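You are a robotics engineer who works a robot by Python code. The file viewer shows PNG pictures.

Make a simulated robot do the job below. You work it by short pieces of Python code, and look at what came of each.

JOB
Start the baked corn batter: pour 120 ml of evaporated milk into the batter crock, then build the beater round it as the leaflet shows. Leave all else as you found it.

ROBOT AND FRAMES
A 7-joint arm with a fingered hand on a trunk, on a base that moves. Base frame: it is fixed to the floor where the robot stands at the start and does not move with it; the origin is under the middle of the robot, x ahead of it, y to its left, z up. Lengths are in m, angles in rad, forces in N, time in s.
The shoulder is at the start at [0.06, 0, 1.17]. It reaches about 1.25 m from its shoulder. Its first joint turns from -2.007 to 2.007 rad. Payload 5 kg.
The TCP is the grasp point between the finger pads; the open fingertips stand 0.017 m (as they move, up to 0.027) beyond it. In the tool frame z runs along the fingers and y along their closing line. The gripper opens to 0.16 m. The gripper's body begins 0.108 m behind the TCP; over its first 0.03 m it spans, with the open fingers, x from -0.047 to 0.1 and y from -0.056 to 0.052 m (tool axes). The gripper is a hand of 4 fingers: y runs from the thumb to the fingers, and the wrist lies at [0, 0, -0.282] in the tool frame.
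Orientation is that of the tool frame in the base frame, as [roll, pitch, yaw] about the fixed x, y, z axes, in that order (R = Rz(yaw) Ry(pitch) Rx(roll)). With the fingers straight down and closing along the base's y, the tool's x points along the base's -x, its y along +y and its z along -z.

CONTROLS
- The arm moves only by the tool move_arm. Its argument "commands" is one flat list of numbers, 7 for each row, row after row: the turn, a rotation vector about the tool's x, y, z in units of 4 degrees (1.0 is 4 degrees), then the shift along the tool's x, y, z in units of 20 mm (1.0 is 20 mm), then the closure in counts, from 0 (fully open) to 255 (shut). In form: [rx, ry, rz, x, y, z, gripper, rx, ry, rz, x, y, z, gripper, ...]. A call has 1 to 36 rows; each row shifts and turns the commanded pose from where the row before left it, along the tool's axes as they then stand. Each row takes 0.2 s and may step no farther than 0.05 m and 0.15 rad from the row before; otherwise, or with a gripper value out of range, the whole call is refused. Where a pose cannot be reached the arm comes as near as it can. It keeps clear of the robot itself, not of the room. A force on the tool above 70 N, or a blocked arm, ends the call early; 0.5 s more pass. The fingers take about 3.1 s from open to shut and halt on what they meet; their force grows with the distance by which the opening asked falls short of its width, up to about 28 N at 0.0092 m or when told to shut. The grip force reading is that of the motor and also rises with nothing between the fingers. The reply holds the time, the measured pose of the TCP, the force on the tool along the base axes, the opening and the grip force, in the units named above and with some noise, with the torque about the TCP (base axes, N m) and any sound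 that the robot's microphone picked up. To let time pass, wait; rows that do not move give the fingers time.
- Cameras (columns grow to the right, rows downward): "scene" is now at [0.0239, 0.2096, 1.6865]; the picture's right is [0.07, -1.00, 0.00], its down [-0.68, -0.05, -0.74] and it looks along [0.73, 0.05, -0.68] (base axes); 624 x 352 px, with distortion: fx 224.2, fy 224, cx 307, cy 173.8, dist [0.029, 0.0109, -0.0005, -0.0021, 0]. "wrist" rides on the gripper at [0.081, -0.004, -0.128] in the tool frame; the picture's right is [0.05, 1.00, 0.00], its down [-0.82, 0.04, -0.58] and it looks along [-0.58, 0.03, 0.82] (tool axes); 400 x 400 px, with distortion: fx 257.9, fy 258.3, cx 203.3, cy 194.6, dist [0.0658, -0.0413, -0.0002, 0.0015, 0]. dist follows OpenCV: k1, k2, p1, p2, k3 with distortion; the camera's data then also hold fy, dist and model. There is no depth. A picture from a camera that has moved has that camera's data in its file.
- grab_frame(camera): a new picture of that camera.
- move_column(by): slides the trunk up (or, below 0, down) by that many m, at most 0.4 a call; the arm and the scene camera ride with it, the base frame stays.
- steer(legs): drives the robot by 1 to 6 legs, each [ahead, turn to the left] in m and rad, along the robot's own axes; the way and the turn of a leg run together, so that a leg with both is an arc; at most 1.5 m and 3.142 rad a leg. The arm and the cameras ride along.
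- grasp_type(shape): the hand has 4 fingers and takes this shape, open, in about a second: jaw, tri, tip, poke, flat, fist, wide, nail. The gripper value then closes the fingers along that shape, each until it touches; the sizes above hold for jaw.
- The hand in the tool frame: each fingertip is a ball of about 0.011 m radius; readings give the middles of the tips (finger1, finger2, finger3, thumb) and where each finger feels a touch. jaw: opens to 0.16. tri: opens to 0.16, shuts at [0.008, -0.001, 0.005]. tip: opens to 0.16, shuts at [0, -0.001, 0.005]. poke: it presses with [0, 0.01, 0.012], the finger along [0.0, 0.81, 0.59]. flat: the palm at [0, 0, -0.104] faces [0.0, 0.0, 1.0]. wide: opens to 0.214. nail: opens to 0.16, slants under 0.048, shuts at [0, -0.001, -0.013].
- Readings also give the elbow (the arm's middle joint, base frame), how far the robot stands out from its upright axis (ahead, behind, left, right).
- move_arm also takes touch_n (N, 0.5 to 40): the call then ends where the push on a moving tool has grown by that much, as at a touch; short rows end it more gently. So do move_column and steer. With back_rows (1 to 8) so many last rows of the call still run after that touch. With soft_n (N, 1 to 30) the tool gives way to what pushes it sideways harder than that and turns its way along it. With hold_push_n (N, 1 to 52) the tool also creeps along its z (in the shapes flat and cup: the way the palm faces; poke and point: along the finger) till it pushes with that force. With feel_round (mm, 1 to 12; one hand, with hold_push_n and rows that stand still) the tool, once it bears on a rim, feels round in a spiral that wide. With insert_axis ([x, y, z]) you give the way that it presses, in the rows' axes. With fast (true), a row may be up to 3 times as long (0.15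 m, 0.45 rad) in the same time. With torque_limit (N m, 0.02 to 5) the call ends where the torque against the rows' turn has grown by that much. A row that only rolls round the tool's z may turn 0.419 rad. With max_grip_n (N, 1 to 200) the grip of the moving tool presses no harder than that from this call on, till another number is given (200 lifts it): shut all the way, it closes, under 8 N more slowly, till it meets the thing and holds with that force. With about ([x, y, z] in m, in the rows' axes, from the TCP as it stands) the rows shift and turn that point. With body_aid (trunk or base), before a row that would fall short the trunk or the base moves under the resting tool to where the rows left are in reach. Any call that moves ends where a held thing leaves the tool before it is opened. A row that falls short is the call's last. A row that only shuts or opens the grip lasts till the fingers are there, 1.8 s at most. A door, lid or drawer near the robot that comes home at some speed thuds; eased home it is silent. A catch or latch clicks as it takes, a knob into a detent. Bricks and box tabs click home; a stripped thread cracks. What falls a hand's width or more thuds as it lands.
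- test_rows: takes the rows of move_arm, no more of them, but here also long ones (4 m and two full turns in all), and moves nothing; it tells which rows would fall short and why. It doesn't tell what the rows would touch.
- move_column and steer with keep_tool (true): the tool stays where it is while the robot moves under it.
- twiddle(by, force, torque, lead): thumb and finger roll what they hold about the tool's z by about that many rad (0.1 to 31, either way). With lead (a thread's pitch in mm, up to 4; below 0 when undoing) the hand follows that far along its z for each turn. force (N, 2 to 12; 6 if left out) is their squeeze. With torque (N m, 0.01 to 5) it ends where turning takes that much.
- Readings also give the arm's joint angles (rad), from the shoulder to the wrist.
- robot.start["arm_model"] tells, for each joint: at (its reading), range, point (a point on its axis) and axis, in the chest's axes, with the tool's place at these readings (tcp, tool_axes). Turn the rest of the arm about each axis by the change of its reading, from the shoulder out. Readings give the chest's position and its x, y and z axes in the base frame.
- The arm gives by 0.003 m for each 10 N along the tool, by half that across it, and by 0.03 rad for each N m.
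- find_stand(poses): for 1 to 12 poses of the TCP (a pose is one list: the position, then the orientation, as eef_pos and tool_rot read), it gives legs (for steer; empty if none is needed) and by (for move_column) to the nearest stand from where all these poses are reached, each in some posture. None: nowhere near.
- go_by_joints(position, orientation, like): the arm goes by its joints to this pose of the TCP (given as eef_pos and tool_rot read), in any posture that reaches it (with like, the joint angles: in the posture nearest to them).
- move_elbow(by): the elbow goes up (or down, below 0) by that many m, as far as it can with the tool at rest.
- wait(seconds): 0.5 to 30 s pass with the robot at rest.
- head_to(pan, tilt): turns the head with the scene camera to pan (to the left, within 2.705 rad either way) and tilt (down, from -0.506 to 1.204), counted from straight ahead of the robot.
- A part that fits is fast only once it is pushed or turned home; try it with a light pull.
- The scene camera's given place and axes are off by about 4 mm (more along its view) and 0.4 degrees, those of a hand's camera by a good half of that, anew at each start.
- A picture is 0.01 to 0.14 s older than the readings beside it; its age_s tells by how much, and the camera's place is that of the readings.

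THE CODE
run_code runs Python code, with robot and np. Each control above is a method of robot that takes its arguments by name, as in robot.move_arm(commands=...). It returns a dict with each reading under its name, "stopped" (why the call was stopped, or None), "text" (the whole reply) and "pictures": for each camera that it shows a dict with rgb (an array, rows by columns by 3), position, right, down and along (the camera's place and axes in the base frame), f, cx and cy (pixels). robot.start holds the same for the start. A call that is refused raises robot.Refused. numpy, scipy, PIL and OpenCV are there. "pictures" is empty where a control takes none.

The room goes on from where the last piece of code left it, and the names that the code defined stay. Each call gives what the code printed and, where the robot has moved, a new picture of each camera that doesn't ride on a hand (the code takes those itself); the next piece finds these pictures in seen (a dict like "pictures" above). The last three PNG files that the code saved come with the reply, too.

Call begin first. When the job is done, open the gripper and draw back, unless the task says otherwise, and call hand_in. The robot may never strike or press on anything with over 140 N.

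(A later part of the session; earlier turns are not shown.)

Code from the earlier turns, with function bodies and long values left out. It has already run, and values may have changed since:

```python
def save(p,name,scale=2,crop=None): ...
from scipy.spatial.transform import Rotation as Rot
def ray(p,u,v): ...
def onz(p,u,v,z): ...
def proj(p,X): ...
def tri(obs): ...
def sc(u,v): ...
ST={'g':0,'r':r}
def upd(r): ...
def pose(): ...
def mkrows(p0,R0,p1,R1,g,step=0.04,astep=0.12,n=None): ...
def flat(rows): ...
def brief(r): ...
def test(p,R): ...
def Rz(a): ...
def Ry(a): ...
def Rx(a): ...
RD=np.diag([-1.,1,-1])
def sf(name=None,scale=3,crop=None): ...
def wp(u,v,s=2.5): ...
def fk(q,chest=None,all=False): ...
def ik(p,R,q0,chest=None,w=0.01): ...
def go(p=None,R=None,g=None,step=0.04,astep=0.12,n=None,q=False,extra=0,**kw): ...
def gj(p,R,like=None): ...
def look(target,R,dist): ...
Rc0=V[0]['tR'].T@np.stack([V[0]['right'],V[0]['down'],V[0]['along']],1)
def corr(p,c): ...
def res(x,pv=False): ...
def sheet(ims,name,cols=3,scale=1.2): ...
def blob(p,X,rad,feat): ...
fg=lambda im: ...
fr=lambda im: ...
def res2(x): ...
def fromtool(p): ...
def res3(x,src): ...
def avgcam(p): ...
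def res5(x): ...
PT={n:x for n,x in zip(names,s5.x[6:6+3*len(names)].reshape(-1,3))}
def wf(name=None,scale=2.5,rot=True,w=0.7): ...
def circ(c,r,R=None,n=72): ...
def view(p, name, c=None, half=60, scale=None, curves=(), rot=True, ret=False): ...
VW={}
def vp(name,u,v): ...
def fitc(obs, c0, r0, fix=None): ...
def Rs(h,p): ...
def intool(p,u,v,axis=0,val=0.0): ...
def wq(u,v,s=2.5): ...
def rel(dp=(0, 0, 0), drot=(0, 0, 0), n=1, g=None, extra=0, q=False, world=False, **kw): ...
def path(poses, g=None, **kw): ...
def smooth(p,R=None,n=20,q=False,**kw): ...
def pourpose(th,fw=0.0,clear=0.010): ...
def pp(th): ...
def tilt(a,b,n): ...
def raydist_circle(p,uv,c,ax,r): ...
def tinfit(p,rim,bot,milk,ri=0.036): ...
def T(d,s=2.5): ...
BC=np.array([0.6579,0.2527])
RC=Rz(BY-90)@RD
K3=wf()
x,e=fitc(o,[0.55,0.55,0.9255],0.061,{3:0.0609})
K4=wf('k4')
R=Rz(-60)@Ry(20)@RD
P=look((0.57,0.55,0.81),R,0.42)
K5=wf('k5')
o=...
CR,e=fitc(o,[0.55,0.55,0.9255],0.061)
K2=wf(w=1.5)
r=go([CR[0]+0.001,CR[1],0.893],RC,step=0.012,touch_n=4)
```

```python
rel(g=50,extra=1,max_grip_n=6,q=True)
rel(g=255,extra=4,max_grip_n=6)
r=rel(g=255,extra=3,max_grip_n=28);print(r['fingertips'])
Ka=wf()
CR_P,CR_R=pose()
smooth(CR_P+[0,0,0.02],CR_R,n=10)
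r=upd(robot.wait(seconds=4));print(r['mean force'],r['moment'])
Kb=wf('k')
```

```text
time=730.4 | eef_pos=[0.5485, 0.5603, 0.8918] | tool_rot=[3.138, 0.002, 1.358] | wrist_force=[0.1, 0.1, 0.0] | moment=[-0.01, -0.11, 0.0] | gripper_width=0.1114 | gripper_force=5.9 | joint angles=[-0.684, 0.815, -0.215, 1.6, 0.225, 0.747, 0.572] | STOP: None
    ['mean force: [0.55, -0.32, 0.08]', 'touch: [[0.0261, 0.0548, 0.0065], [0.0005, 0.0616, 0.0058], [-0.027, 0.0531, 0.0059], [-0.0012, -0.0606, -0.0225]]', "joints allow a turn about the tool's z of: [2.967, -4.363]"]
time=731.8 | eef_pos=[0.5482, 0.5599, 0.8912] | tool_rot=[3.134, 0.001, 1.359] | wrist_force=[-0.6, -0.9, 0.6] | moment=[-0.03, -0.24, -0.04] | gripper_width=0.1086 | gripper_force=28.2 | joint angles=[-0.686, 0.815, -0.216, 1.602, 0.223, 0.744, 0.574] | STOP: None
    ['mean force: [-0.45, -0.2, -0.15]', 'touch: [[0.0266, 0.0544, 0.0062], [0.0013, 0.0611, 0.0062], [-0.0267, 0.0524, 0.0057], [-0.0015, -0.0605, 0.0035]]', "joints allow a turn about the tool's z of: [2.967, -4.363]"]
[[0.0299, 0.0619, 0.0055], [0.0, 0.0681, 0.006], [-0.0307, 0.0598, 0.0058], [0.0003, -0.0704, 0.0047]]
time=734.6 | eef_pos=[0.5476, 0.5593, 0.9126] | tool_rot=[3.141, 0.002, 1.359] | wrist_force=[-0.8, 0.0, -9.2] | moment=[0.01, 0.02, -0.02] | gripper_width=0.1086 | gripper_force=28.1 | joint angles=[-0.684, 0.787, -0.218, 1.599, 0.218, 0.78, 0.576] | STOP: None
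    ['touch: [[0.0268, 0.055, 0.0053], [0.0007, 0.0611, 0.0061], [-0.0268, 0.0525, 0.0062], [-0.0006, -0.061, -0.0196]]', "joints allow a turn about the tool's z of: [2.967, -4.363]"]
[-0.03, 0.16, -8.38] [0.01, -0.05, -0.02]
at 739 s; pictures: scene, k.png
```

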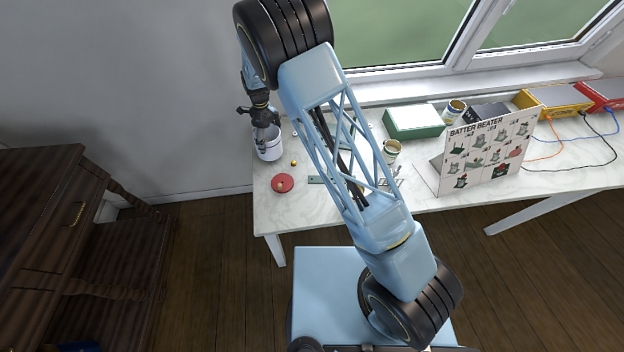

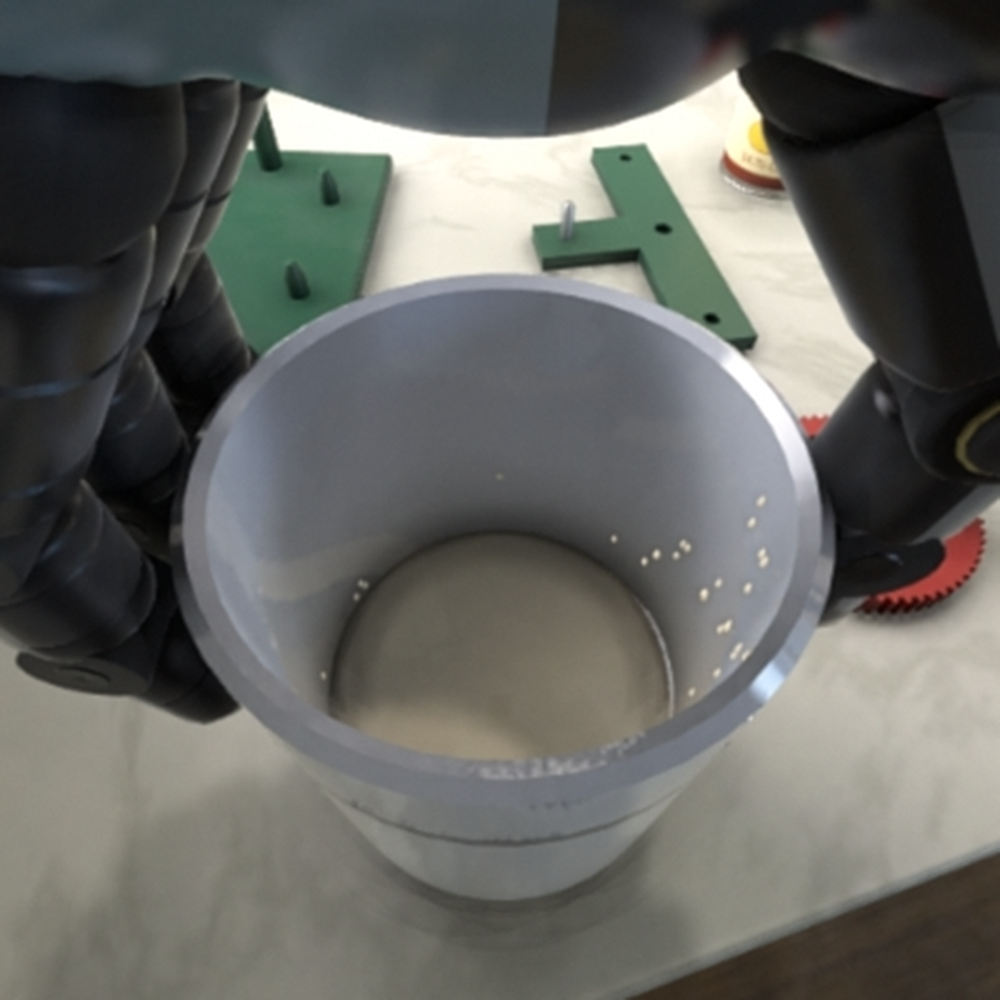

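```python
o=[(Kb,*wp(*a)) for a in [(505,273),(170,535),(836,545),(300,326),(720,336),(500,806),(250,700),(760,712)]]
x,e=fitc(o,[0.55,0.56,0.945],0.061,{3:0.0609});print(x,e,Kb['tR'].T@(x[:3]-Kb['tp']))
COFF=np.array([0.002,0.0003,0])
smooth(CR_P+[0,0,0.21],RC,n=22)
PB=np.array([BC[0],BC[1],0])-RC@COFF
smooth(PB+[0,0,1.105],RC,n=30)
Kc=wf();
view(Kc,'k',None,scale=2.5,curves=[[PT['postL']],[PT['postR']],np.array([PT[k] for k in ('cFL','cFR','cBL','cBR')])])
```

```text
[0.5481 0.5601 0.9455 0.0609] 0.00034573808920835956 [ 0.0007  0.0003 -0.0331]
time=743.9 | eef_pos=[0.5498, 0.5608, 1.1014] | tool_rot=[3.141, 0.002, 1.359] | wrist_force=[0.4, 0.6, -7.6] | moment=[-0.02, -0.01, 0.0] | gripper_width=0.1086 | gripper_force=28.2 | joint angles=[-0.703, 0.585, -0.25, 1.496, 0.154, 1.082, 0.625] | STOP: None
    ['touch: [[0.0267, 0.0549, 0.0056], [0.0008, 0.0615, 0.0057], [-0.0265, 0.0531, 0.0065], [-0.0013, -0.0607, -0.0202]]', "joints allow a turn about the tool's z of: [2.967, -4.363]"]
time=750.4 | eef_pos=[0.6556, 0.2488, 1.1032] | tool_rot=[-3.14, 0.002, 1.359] | wrist_force=[1.2, 0.1, -8.2] | moment=[0.0, 0.01, 0.0] | gripper_width=0.1081 | gripper_force=27.6 | joint angles=[-0.288, 0.609, -0.307, 1.457, 0.192, 1.105, 0.15] | STOP: None
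    ['touch: [[0.0267, 0.0548, 0.0065], [0.0015, 0.061, 0.0064], [-0.0264, 0.0532, 0.0067], [-0.0009, -0.0619, -0.0201]]', "joints allow a turn about the tool's z of: [3.316, -4.014]"]
at 751 s; pictures: scene, k.png
```

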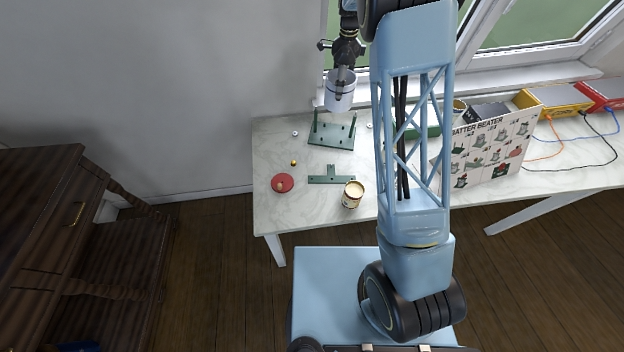

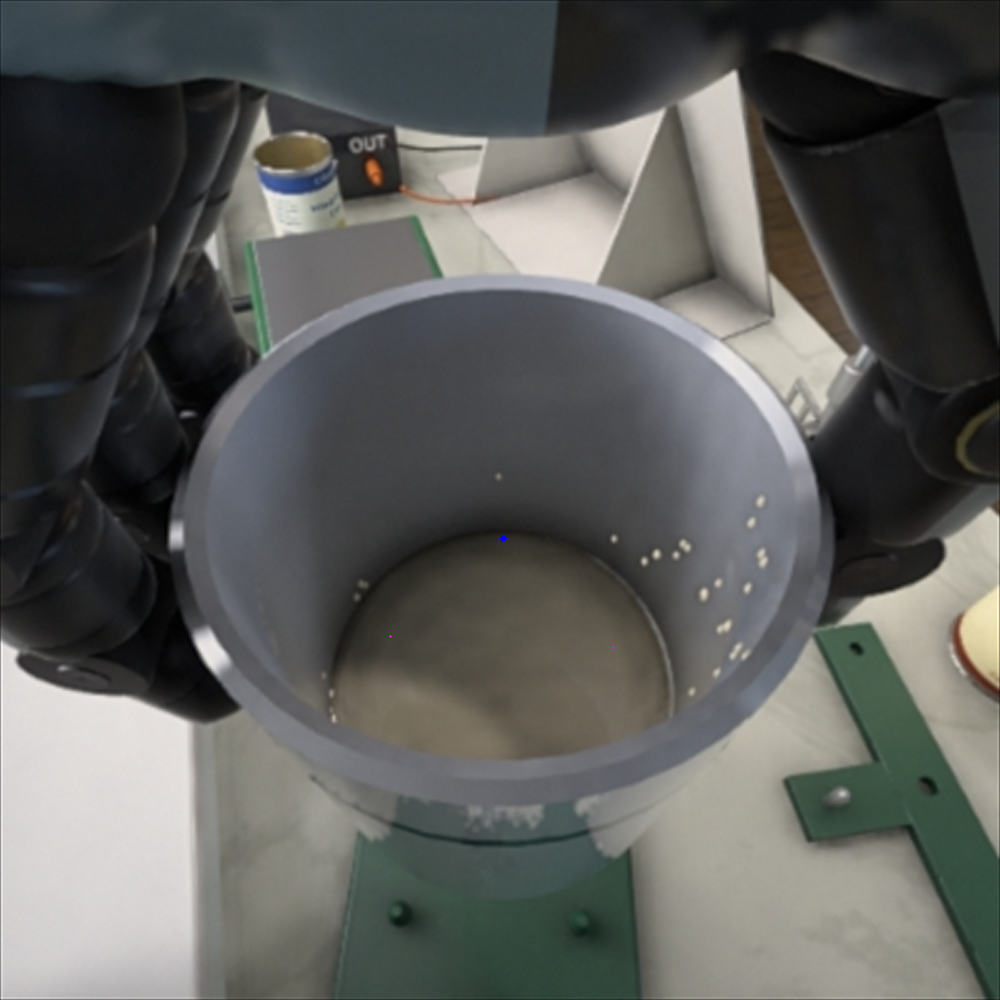

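```python
COFF=np.array([0.0012,0.0003,0]);PB=np.array([BC[0],BC[1],0])-RC@COFF
go(PB+[0,0,1.09],RC,n=3,extra=2)
r=go(PB+[0,0,0.935],RC,step=0.005,touch_n=5)
Kc=wf()
pg=[np.r_[PT[k][:2],z] for k in ('pegBL','pegFL') for z in (0.812,0.82,0.833)]
view(Kc,'k',None,scale=2.5,curves=[np.array(pg),circ([BC[0],BC[1],0.812],0.061)])
sf('s',8,(285,75,395,185))
```

```text
time=752.2 | eef_pos=[0.6591, 0.2523, 1.0905] | tool_rot=[-3.138, -0.005, 1.365] | wrist_force=[-0.7, 0.4, -8.4] | moment=[-0.04, 0.02, 0.05] | gripper_width=0.1081 | gripper_force=28.0 | joint angles=[-0.283, 0.623, -0.297, 1.464, 0.201, 1.086, 0.138] | STOP: None
    ['mean force: [0.13, -0.22, -8.78]', 'touch: [[0.0264, 0.0552, 0.0064], [0.0013, 0.0605, 0.0055], [-0.0277, 0.0529, 0.0062], [-0.0011, -0.0608, -0.0204]]', "joints allow a turn about the tool's z of: [3.316, -4.014]"]
time=759.1 | eef_pos=[0.6576, 0.2503, 0.9335] | tool_rot=[3.14, -0.006, 1.36] | wrist_force=[0.3, 0.9, -8.1] | moment=[-0.05, -0.02, -0.02] | gripper_width=0.1081 | gripper_force=27.7 | joint angles=[-0.253, 0.782, -0.248, 1.555, 0.243, 0.831, 0.113] | STOP: None
    ['touch: [[0.0268, 0.0549, 0.006], [0.0015, 0.0609, 0.0056], [-0.027, 0.0532, 0.0059], [-0.0014, -0.0605, -0.02]]', "joints allow a turn about the tool's z of: [3.491, -4.014]"]
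at 760 s; pictures: scene, k.png, s.png
```

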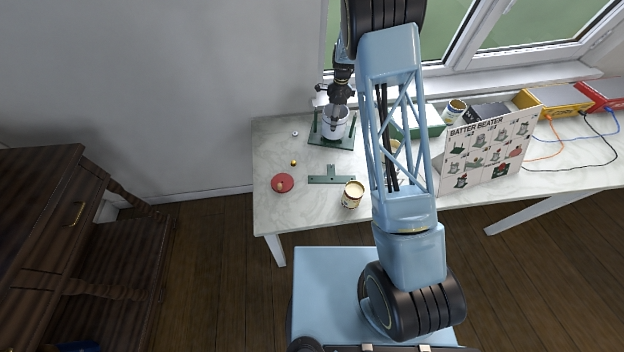

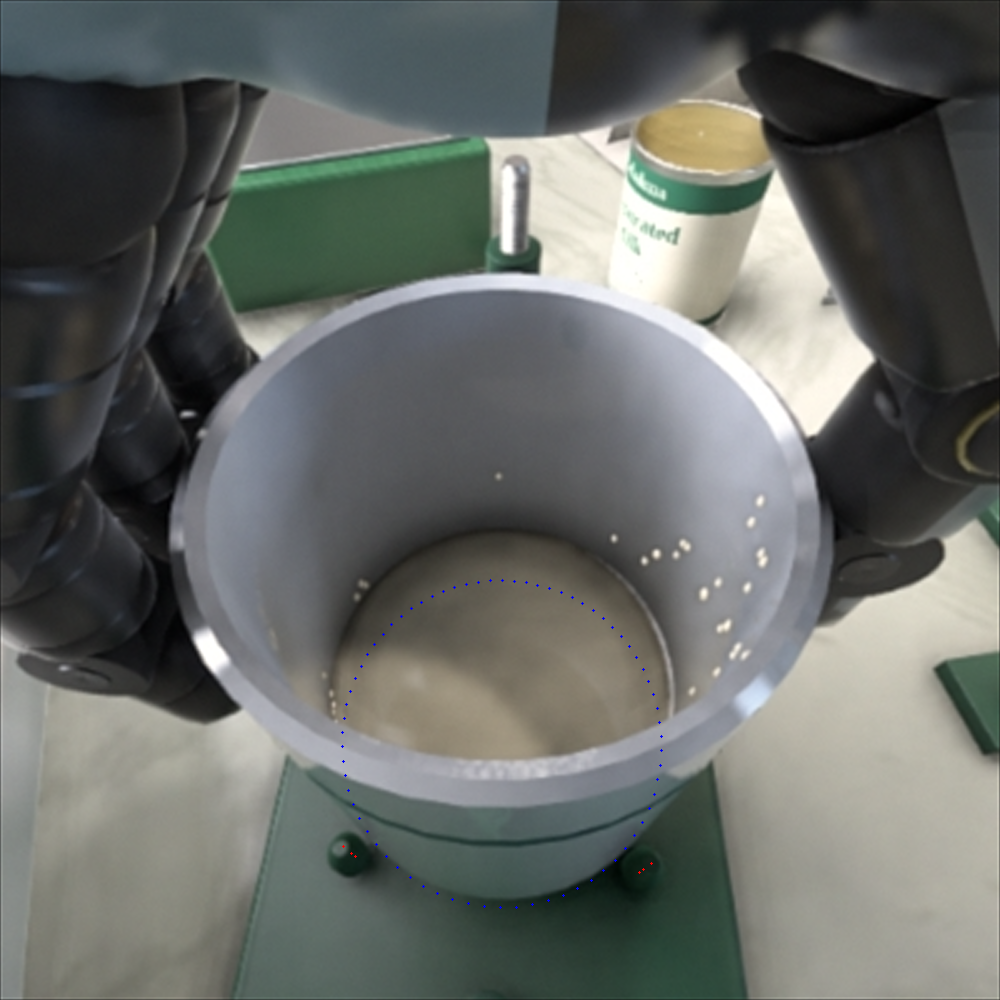

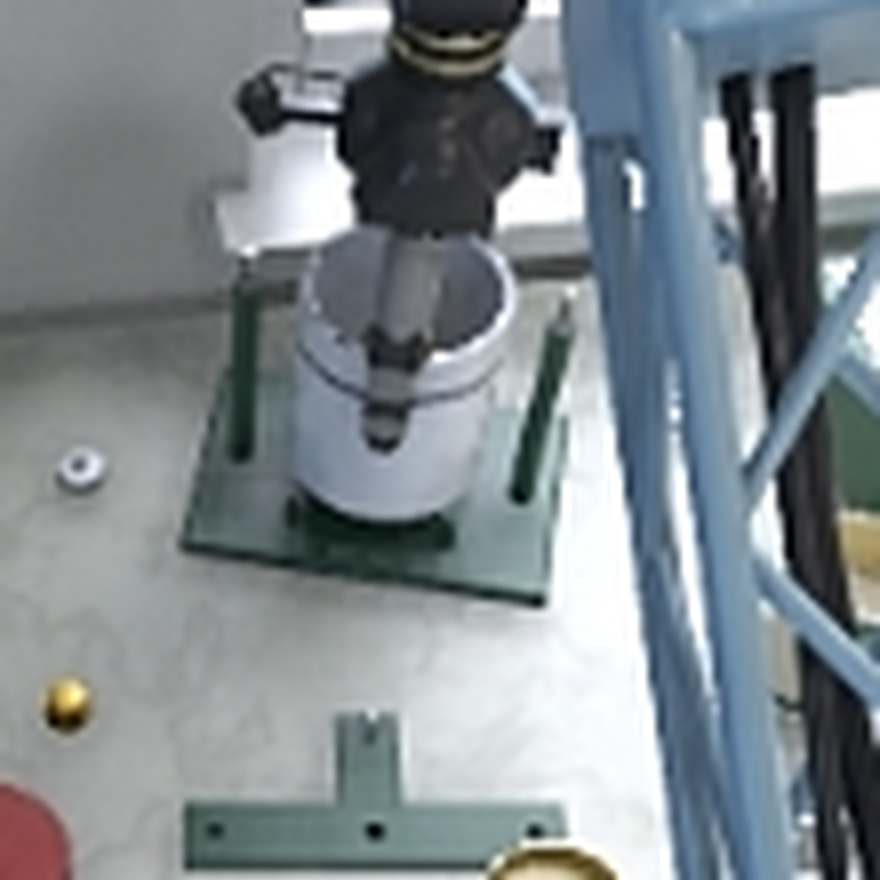

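```python
r=rel((0,0.0008,0),world=True,q=True)
r=rel((0,0,-0.04),world=True,n=20,touch_n=7)
r=upd(robot.wait(seconds=2));print(r['mean force'],r['moment'],r['eef_pos'])
Kd=wf('k')
```

```text
time=764.0 | eef_pos=[0.6598, 0.2525, 0.9055] | tool_rot=[3.133, 0.001, 1.358] | wrist_force=[0.3, -0.5, -7.0] | moment=[0.04, -0.13, 0.0] | gripper_width=0.1081 | gripper_force=28.1 | joint angles=[-0.271, 0.819, -0.265, 1.56, 0.267, 0.791, 0.099] | STOP: stopped in row 17: the force on the tool changed by as much as was asked; the commanded pose now lies on the row's line, as far along as the tool got
    ['touch: [[0.0259, 0.0552, 0.007], [0.0006, 0.0617, 0.0058], [-0.027, 0.0524, 0.0057], [-0.0008, -0.0603, -0.0207]]', "joints allow a turn about the tool's z of: [3.491, -4.014]", "stopped in row 17: the force on the tool changed by as much as was asked; the commanded pose now lies on the row's line, as far along as the tool got"]
[-0.05, -0.11, -6.5] [0.02, -0.08, -0.03] [0.6599, 0.2526, 0.9056]
at 767 s; pictures: scene, k.png
```

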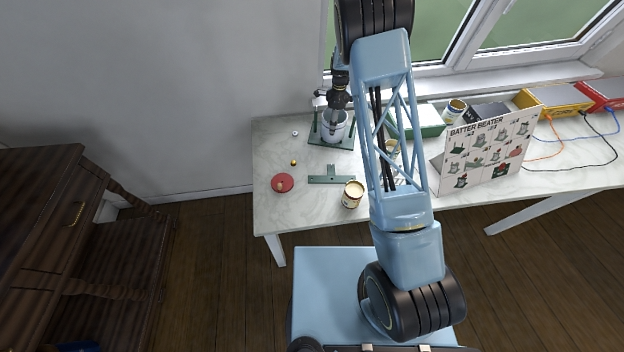

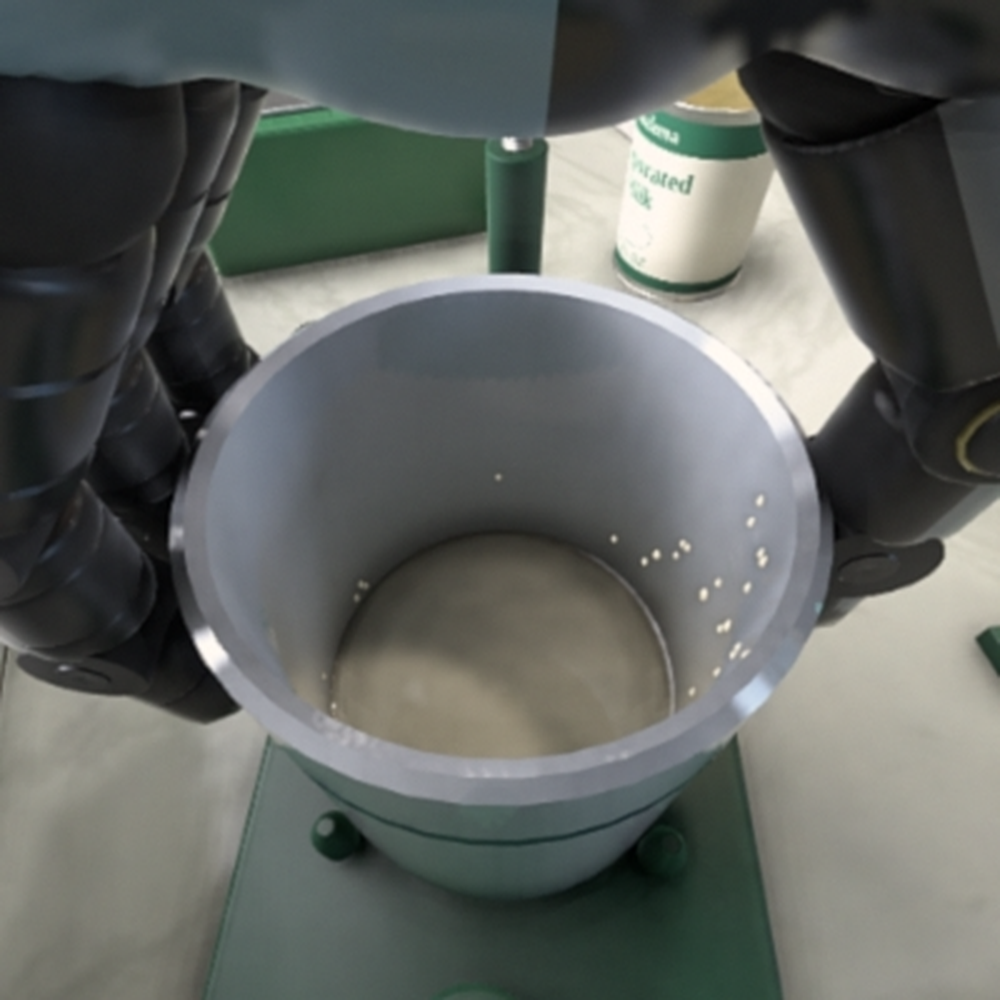

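```python
for i in range(6):
    rel((0,0,0.0008),q=True);r=upd(robot.wait(seconds=1.5));print(r['mean force'],r['moment'],r['eef_pos'])
    if r['mean force'][2]>0.5:break
```

```text
[0.44, 0.76, -5.75] [0.02, -0.23, 0.03] [0.6594, 0.252, 0.9054]
[-1.44, 0.24, -2.93] [0.01, -0.21, 0.02] [0.6594, 0.2521, 0.9053]
[-1.61, -0.11, -0.03] [0.0, -0.21, -0.01] [0.6593, 0.2521, 0.9051]
[-1.34, -0.38, -0.14] [0.01, -0.17, 0.0] [0.6593, 0.2522, 0.9051]
[-1.24, -0.56, 2.33] [-0.02, -0.2, -0.02] [0.6593, 0.2522, 0.905]
at 776 s; pictures: scene
```

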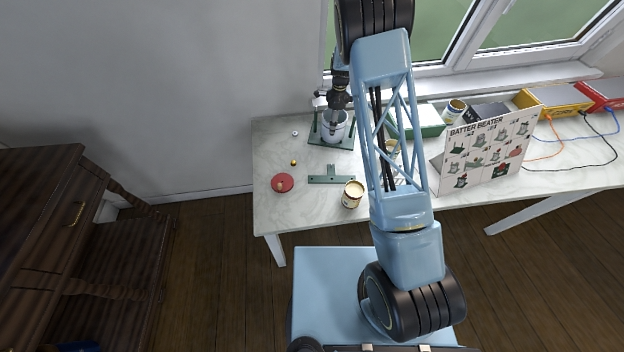

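```python
rel((0,0,-0.0006),q=True)
rel(g=70,extra=1,q=True);rel(g=15,extra=2)
p,R=pose();go(p+[0,0,0.06],R,step=0.01,touch_n=4,q=True)
go(p+[0,0,0.15],R,q=True,g=0)
Ke=wf()
go((0.63,0.255,1.04),Rz(-11)@Ry(22)@RD,q=True);Kf=wf()
view(Kf,'k',np.array([BC[0],BC[1],0.88]),130,curves=[circ([BC[0],BC[1],0.937],0.0609),[PT['postL']],[PT['postR']]])
view(Ke,'k2',np.array([BC[0],BC[1],0.88]),130,curves=[circ([BC[0],BC[1],0.937],0.0609),[PT['postL']],[PT['postR']]])
```

```text
time=780.5 | eef_pos=[0.6573, 0.2523, 0.9076] | tool_rot=[3.131, 0.0, 1.358] | wrist_force=[0.8, 0.0, -0.2] | moment=[-0.01, 0.02, -0.03] | gripper_width=0.1494 | gripper_force=0.0 | joint angles=[-0.271, 0.815, -0.265, 1.566, 0.267, 0.784, 0.099] | STOP: None
    ['mean force: [0.4, 0.11, -0.17]', "joints allow a turn about the tool's z of: [3.491, -4.014]"]
at 790 s; pictures: scene, k.png, k2.png
```

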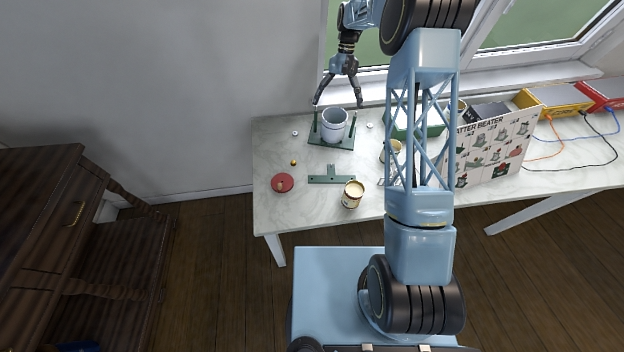

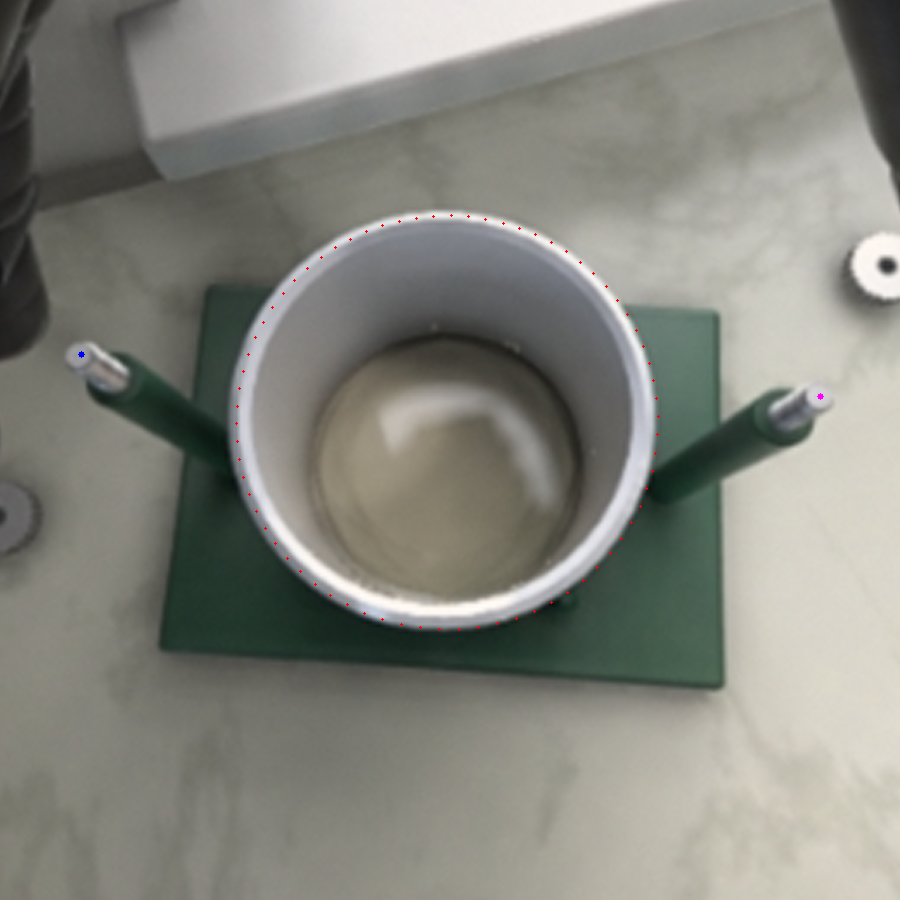

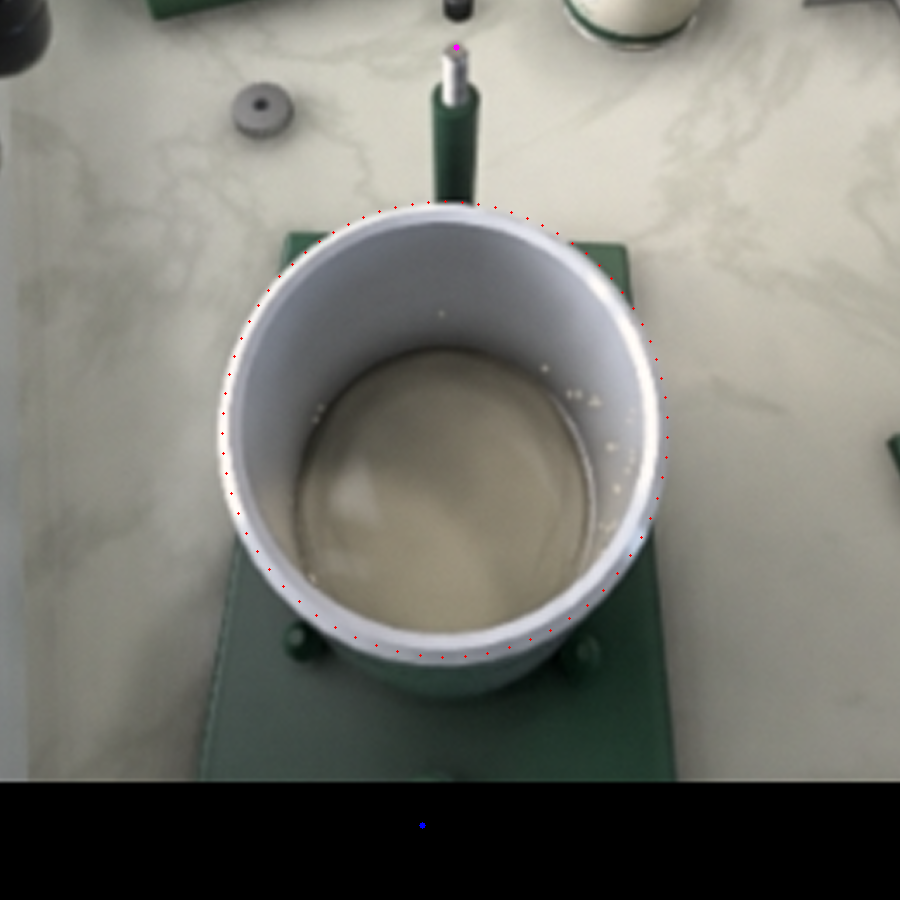

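```python
go((0.45,0.15,1.08),Rz(-30)@RD,q=True)
D=[]
for yaw,pit,P in [(-90,0,(0.37,0.09,1.0)),(-30,10,(0.345,0.04,1.02))]:
    R=Rz(yaw)@Ry(pit)@RD;go(P,R,q=True);D.append(wf())
    view(D[-1],'d%d'%len(D),np.array([0.366,0.026,0.89]),90)
```

```text
at 797 s; pictures: scene, d1.png, d2.png
```

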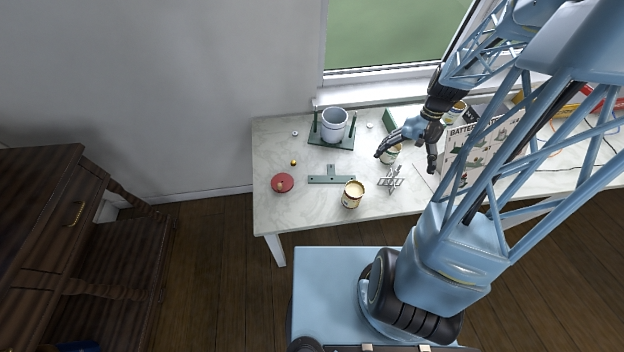

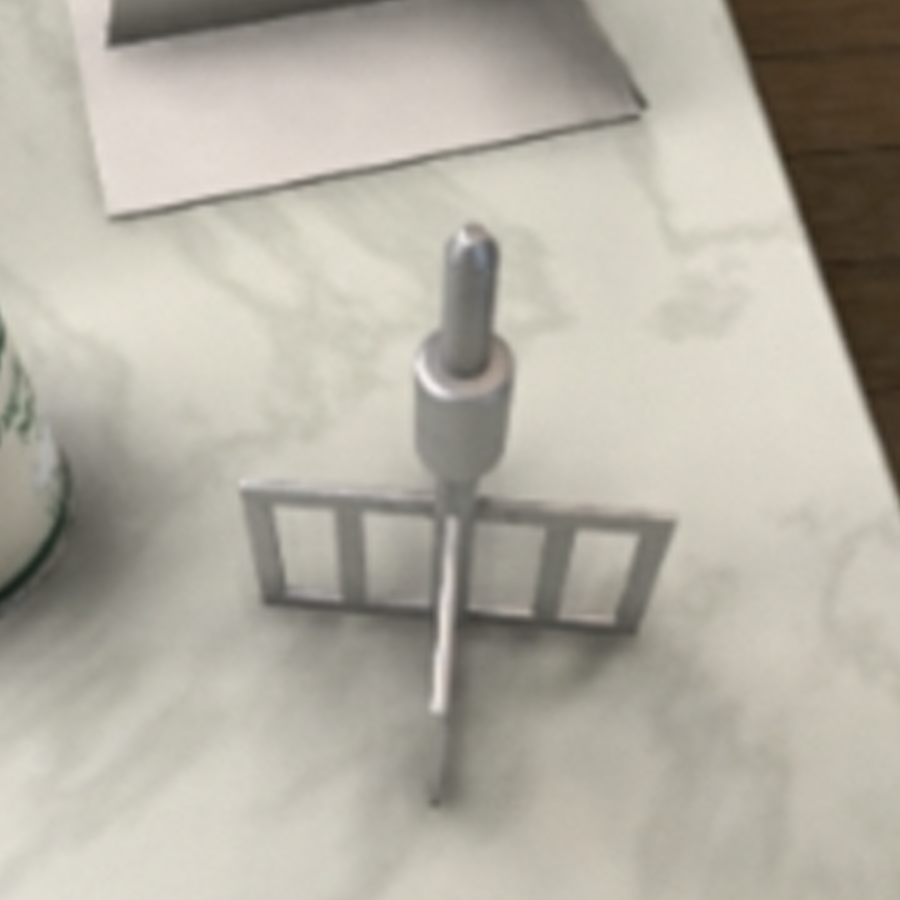

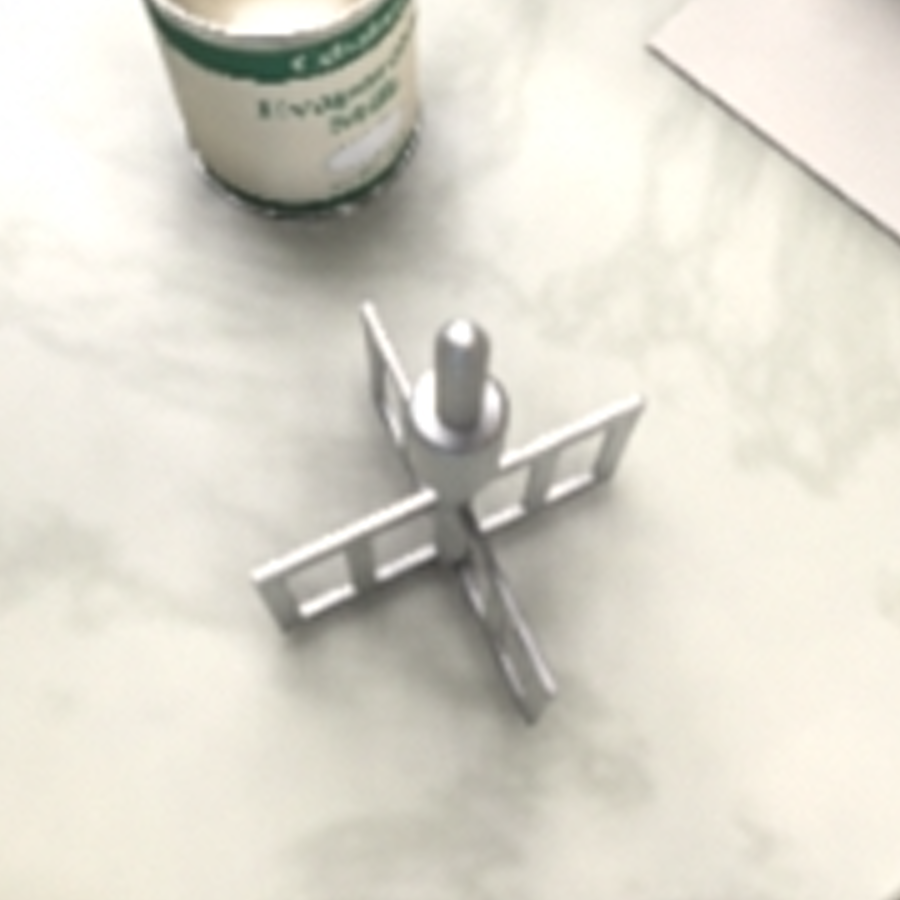

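```python
def T2(d): return tri([vp(*a) for a in d])
tip,e=T2([('d1',474,231),('d2',463,327)]);print('tip',tip,e)
col,e=T2([('d1',465,363),('d2',461,409)]);print('collar top',col,e)
for n,a,b in [('b+x top',(243,486),(367,303)),('b-x top',(676,517),(553,693)),('b+y top',(438,711),(252,577)),('b+y bot',(434,803),(285,629)),('b-x bot',(636,632),(533,721))]:
    print(n,T2([('d1',*a),('d2',*b)]))
def wid(name,a,b,X):
    p=VW[name][0];d1=ray(*vp(name,*a))[1];d2=ray(*vp(name,*b))[1];return np.linalg.norm(d1-d2)*np.linalg.norm(X-p['position'])
print('pin d',wid('d1',(444,280),(497,280),tip-[0,0,.012]),'collar d',wid('d1',(415,365),(515,365),col))
o,d=ray(*vp('d1',458,482));t=(col[1]+0.009-o[1])/d[1];print('collar bottom',o+t*d)
print('blade',onz(*vp('d2',644,398),0.864))
```

```text
tip [0.3639 0.0244 0.9596] [0.0009, 0.0009]
collar top [0.3635 0.0239 0.9185] [0.0003, 0.0003]
b+x top (array([0.4143, 0.0223, 0.8628]), [0.001, 0.001])
b-x top (array([0.3127, 0.0268, 0.8639]), [0.0002, 0.0002])
b+y top (array([0.3659, 0.0752, 0.8644]), [0.0001, 0.0001])
b+y bot (array([0.3653, 0.0745, 0.7971]), [0.0002, 0.0002])
b-x bot (array([0.3128, 0.0263, 0.7981]), [0.0007, 0.0007])
pin d 0.00954596157788872 collar d 0.019862820557797114
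collar bottom [0.3633 0.0329 0.8863]
blade [ 0.3614 -0.0267  0.864 ]
at 797 s; pictures: none, as the robot has not moved
```

```python
go((0.42,0.25,1.08),Rz(-90)@RD,q=True)
ims=[];sims=[]
for sh in ('tri','tip','nail'):
    r=upd(robot.grasp_type(shape=sh));ST['g']=0;print(sh,r['fingertips'],r['gripper_width'])
    for g in (190,235):
        r=rel(g=g,extra=2,q=True,max_grip_n=200);r=rel(g=g,extra=1,q=True);print(g,r['fingertips'],r['gripper_width'])
        ims.append(wf());s_=sf()
        uv=proj(s_,pose()[0]+[0,0,0.06])[0].astype(int);sims.append(s_['rgb'][uv[1]-45:uv[1]+45,uv[0]-45:uv[0]+45])
sheet(ims,'sh',2,1.2);sheet(sims,'sh2',2,4)
```

```text
tri [[0.0298, 0.0922, 0.0077], [0.0, 0.09, 0.0057], [-0.03, 0.1206, -0.011], [0.0, -0.0931, 0.0039]] 0.1591
190 [[0.0301, 0.0306, 0.0053], [-0.0003, 0.0312, 0.0062], [-0.03, 0.1253, -0.0149], [0.0006, -0.0338, 0.0037]] 0.0416
235 [[0.0301, 0.017, 0.0057], [0.0001, 0.0156, 0.0064], [-0.0301, 0.1239, -0.0142], [0.0001, -0.0178, 0.0048]] 0.0131
tip [[0.0293, 0.1183, -0.0098], [0.0005, 0.0888, 0.0072], [-0.0301, 0.1239, -0.0142], [0.0002, -0.0867, 0.007]] 0.1597
190 [[0.0296, 0.1255, -0.0149], [0.0, 0.0313, 0.0062], [-0.0301, 0.1239, -0.0142], [0.0007, -0.0335, 0.0031]] 0.0408
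235 [[0.0296, 0.1255, -0.0149], [0.0, 0.0158, 0.0056], [-0.0299, 0.123, -0.0134], [-0.0005, -0.0177, 0.0041]] 0.0122
nail [[0.0296, 0.1255, -0.0149], [0.0003, 0.0888, 0.0068], [-0.0299, 0.123, -0.0134], [0.0001, -0.0877, 0.0064]] 0.1598
190 [[0.0297, 0.1226, -0.0131], [-0.0004, 0.0306, -0.0123], [-0.0306, 0.1239, -0.0154], [-0.0003, -0.0331, -0.0136]] 0.0403
235 [[0.0302, 0.1244, -0.0146], [-0.0005, 0.0154, -0.0122], [-0.03, 0.1251, -0.0156], [0.0006, -0.0188, -0.014]] 0.0104
at 825 s; pictures: scene, sh.png, sh2.png
```

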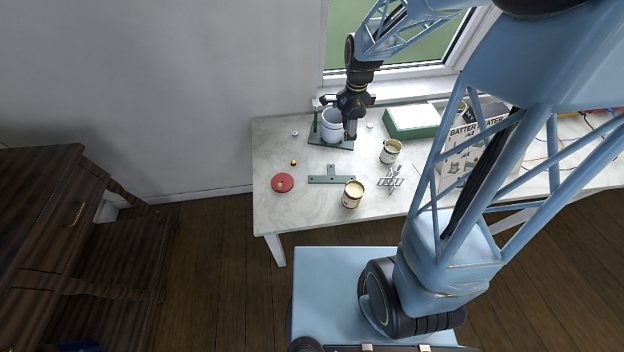

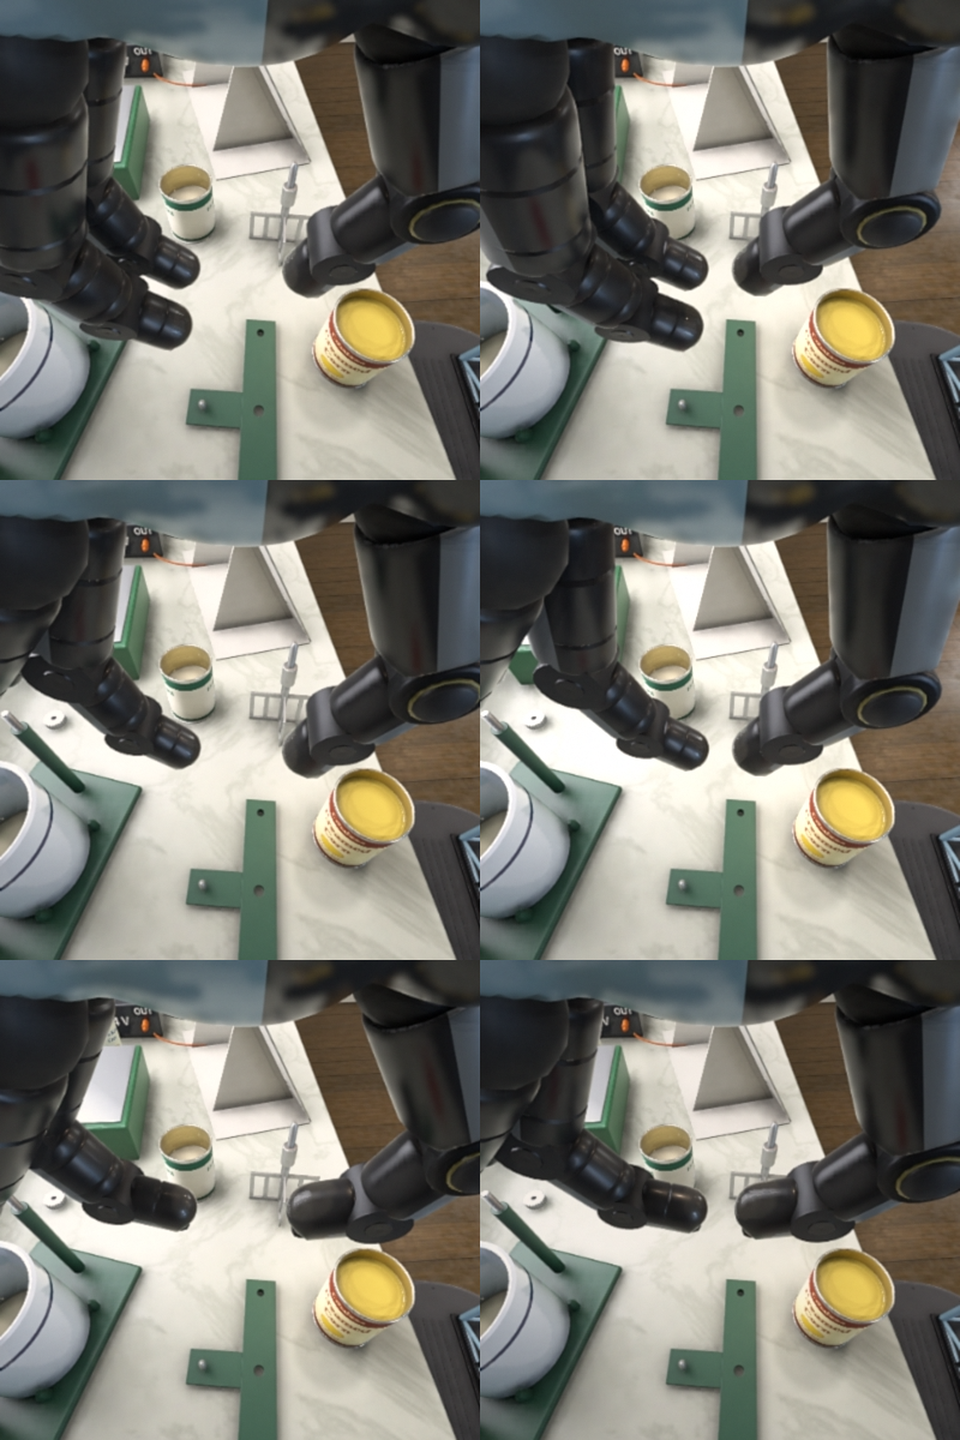

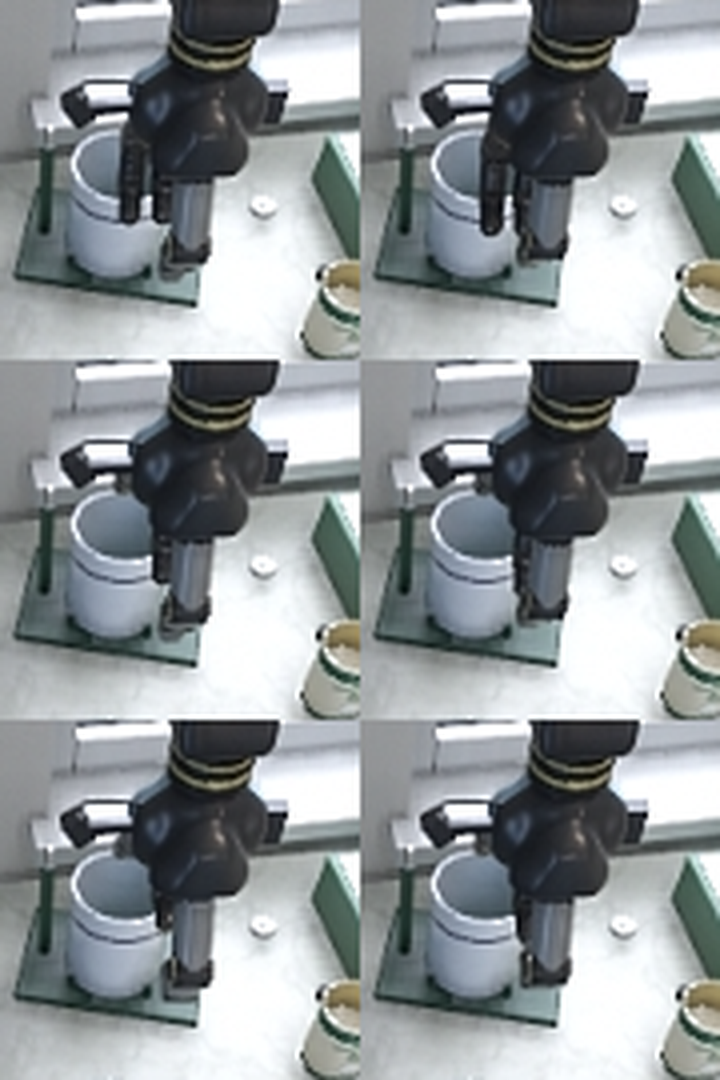

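```python
r=upd(robot.grasp_type(shape='tip'));ST['g']=0
rel(g=190,extra=2,q=True)
DA=np.array([0.3636,0.0243,0])
PINCH=np.array([0,-0.001,0.005])
go(DA+[0,0,1.03],RC,q=True)
go(DA+[0,0,0.99]-RC@PINCH,RC,q=True,extra=2)
D3=wf();view(D3,'d3',DA+[0,0,0.93],90,curves=[[DA+[0,0,0.96]],[DA+[0,0,0.9185]]])
```

```text
at 833 s; pictures: scene, d3.png
```

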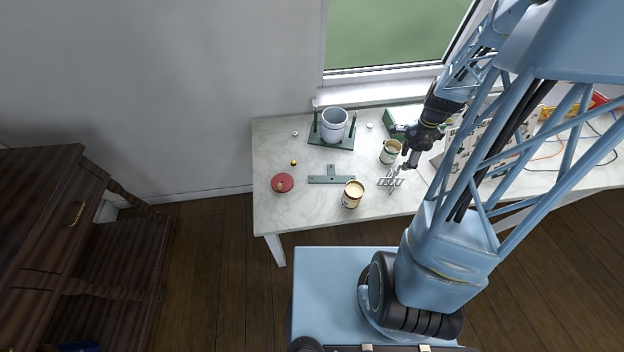

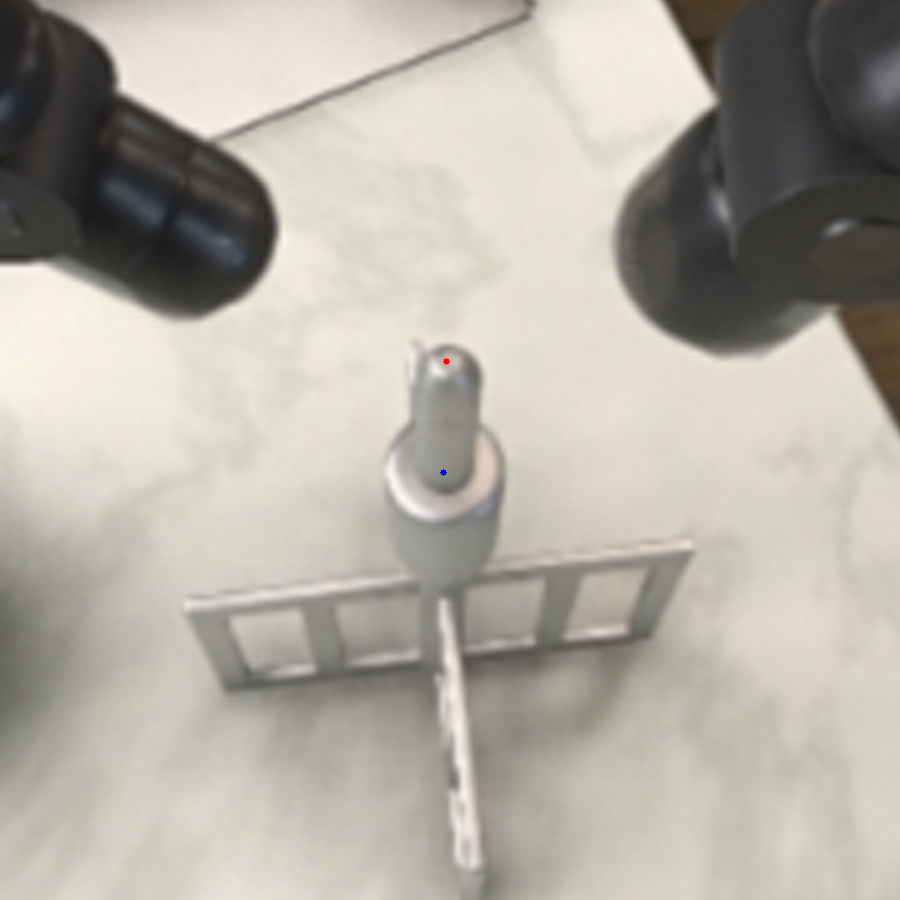

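```python
def est(p):
    a=avgcam(p['raw']);R=np.stack([a['right'],a['down'],a['along']],1)@Rc0.T
    return a['position']-R@np.array([0.0805,-0.004,-0.1285]),R
def fine(P,R,tol=0.0004,it=3,**kw):
    for i in range(it):
        f=wf(w=0.5);p,Rr=est(f);d=np.array(P)-p;rv=Rot.from_matrix(R@Rr.T).as_rotvec()
        if np.linalg.norm(d)<tol and np.linalg.norm(rv)<0.004: break
        k=1.0 if i==0 else 0.7
        rel(d*k,np.degrees(rv)*k,world=True,q=True,n=max(1,int(np.linalg.norm(d)/0.004)),**kw)
    else:
        f=wf(w=0.5);p,Rr=est(f);d=np.array(P)-p;rv=Rot.from_matrix(R@Rr.T).as_rotvec()
    print('fine err',d*1000,np.degrees(rv));return f
PD=DA+[0,0,0.938]-RC@PINCH
go(PD,RC,step=0.01,touch_n=3)
D4=fine(PD,RC)
view(D4,'d4',DA+[0,0,0.92],90,curves=[[DA+[0,0,0.96]],[DA+[0,0,0.9185]]])
```

```text
time=835.6 | eef_pos=[0.3654, 0.0243, 0.9417] | tool_rot=[-3.141, -0.001, 1.359] | wrist_force=[-0.4, -0.1, 0.0] | moment=[0.0, 0.01, -0.02] | gripper_width=0.0408 | gripper_force=0.0 | joint angles=[0.173, 0.4, -0.199, 2.272, 0.168, 0.482, -0.307] | STOP: None
    ["joints allow a turn about the tool's z of: [4.189, -3.84]"]
fine err [-1.6142  0.0984 -0.3243] [-0.0672  0.0646 -0.0053]
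at 839 s; pictures: scene, d4.png
```

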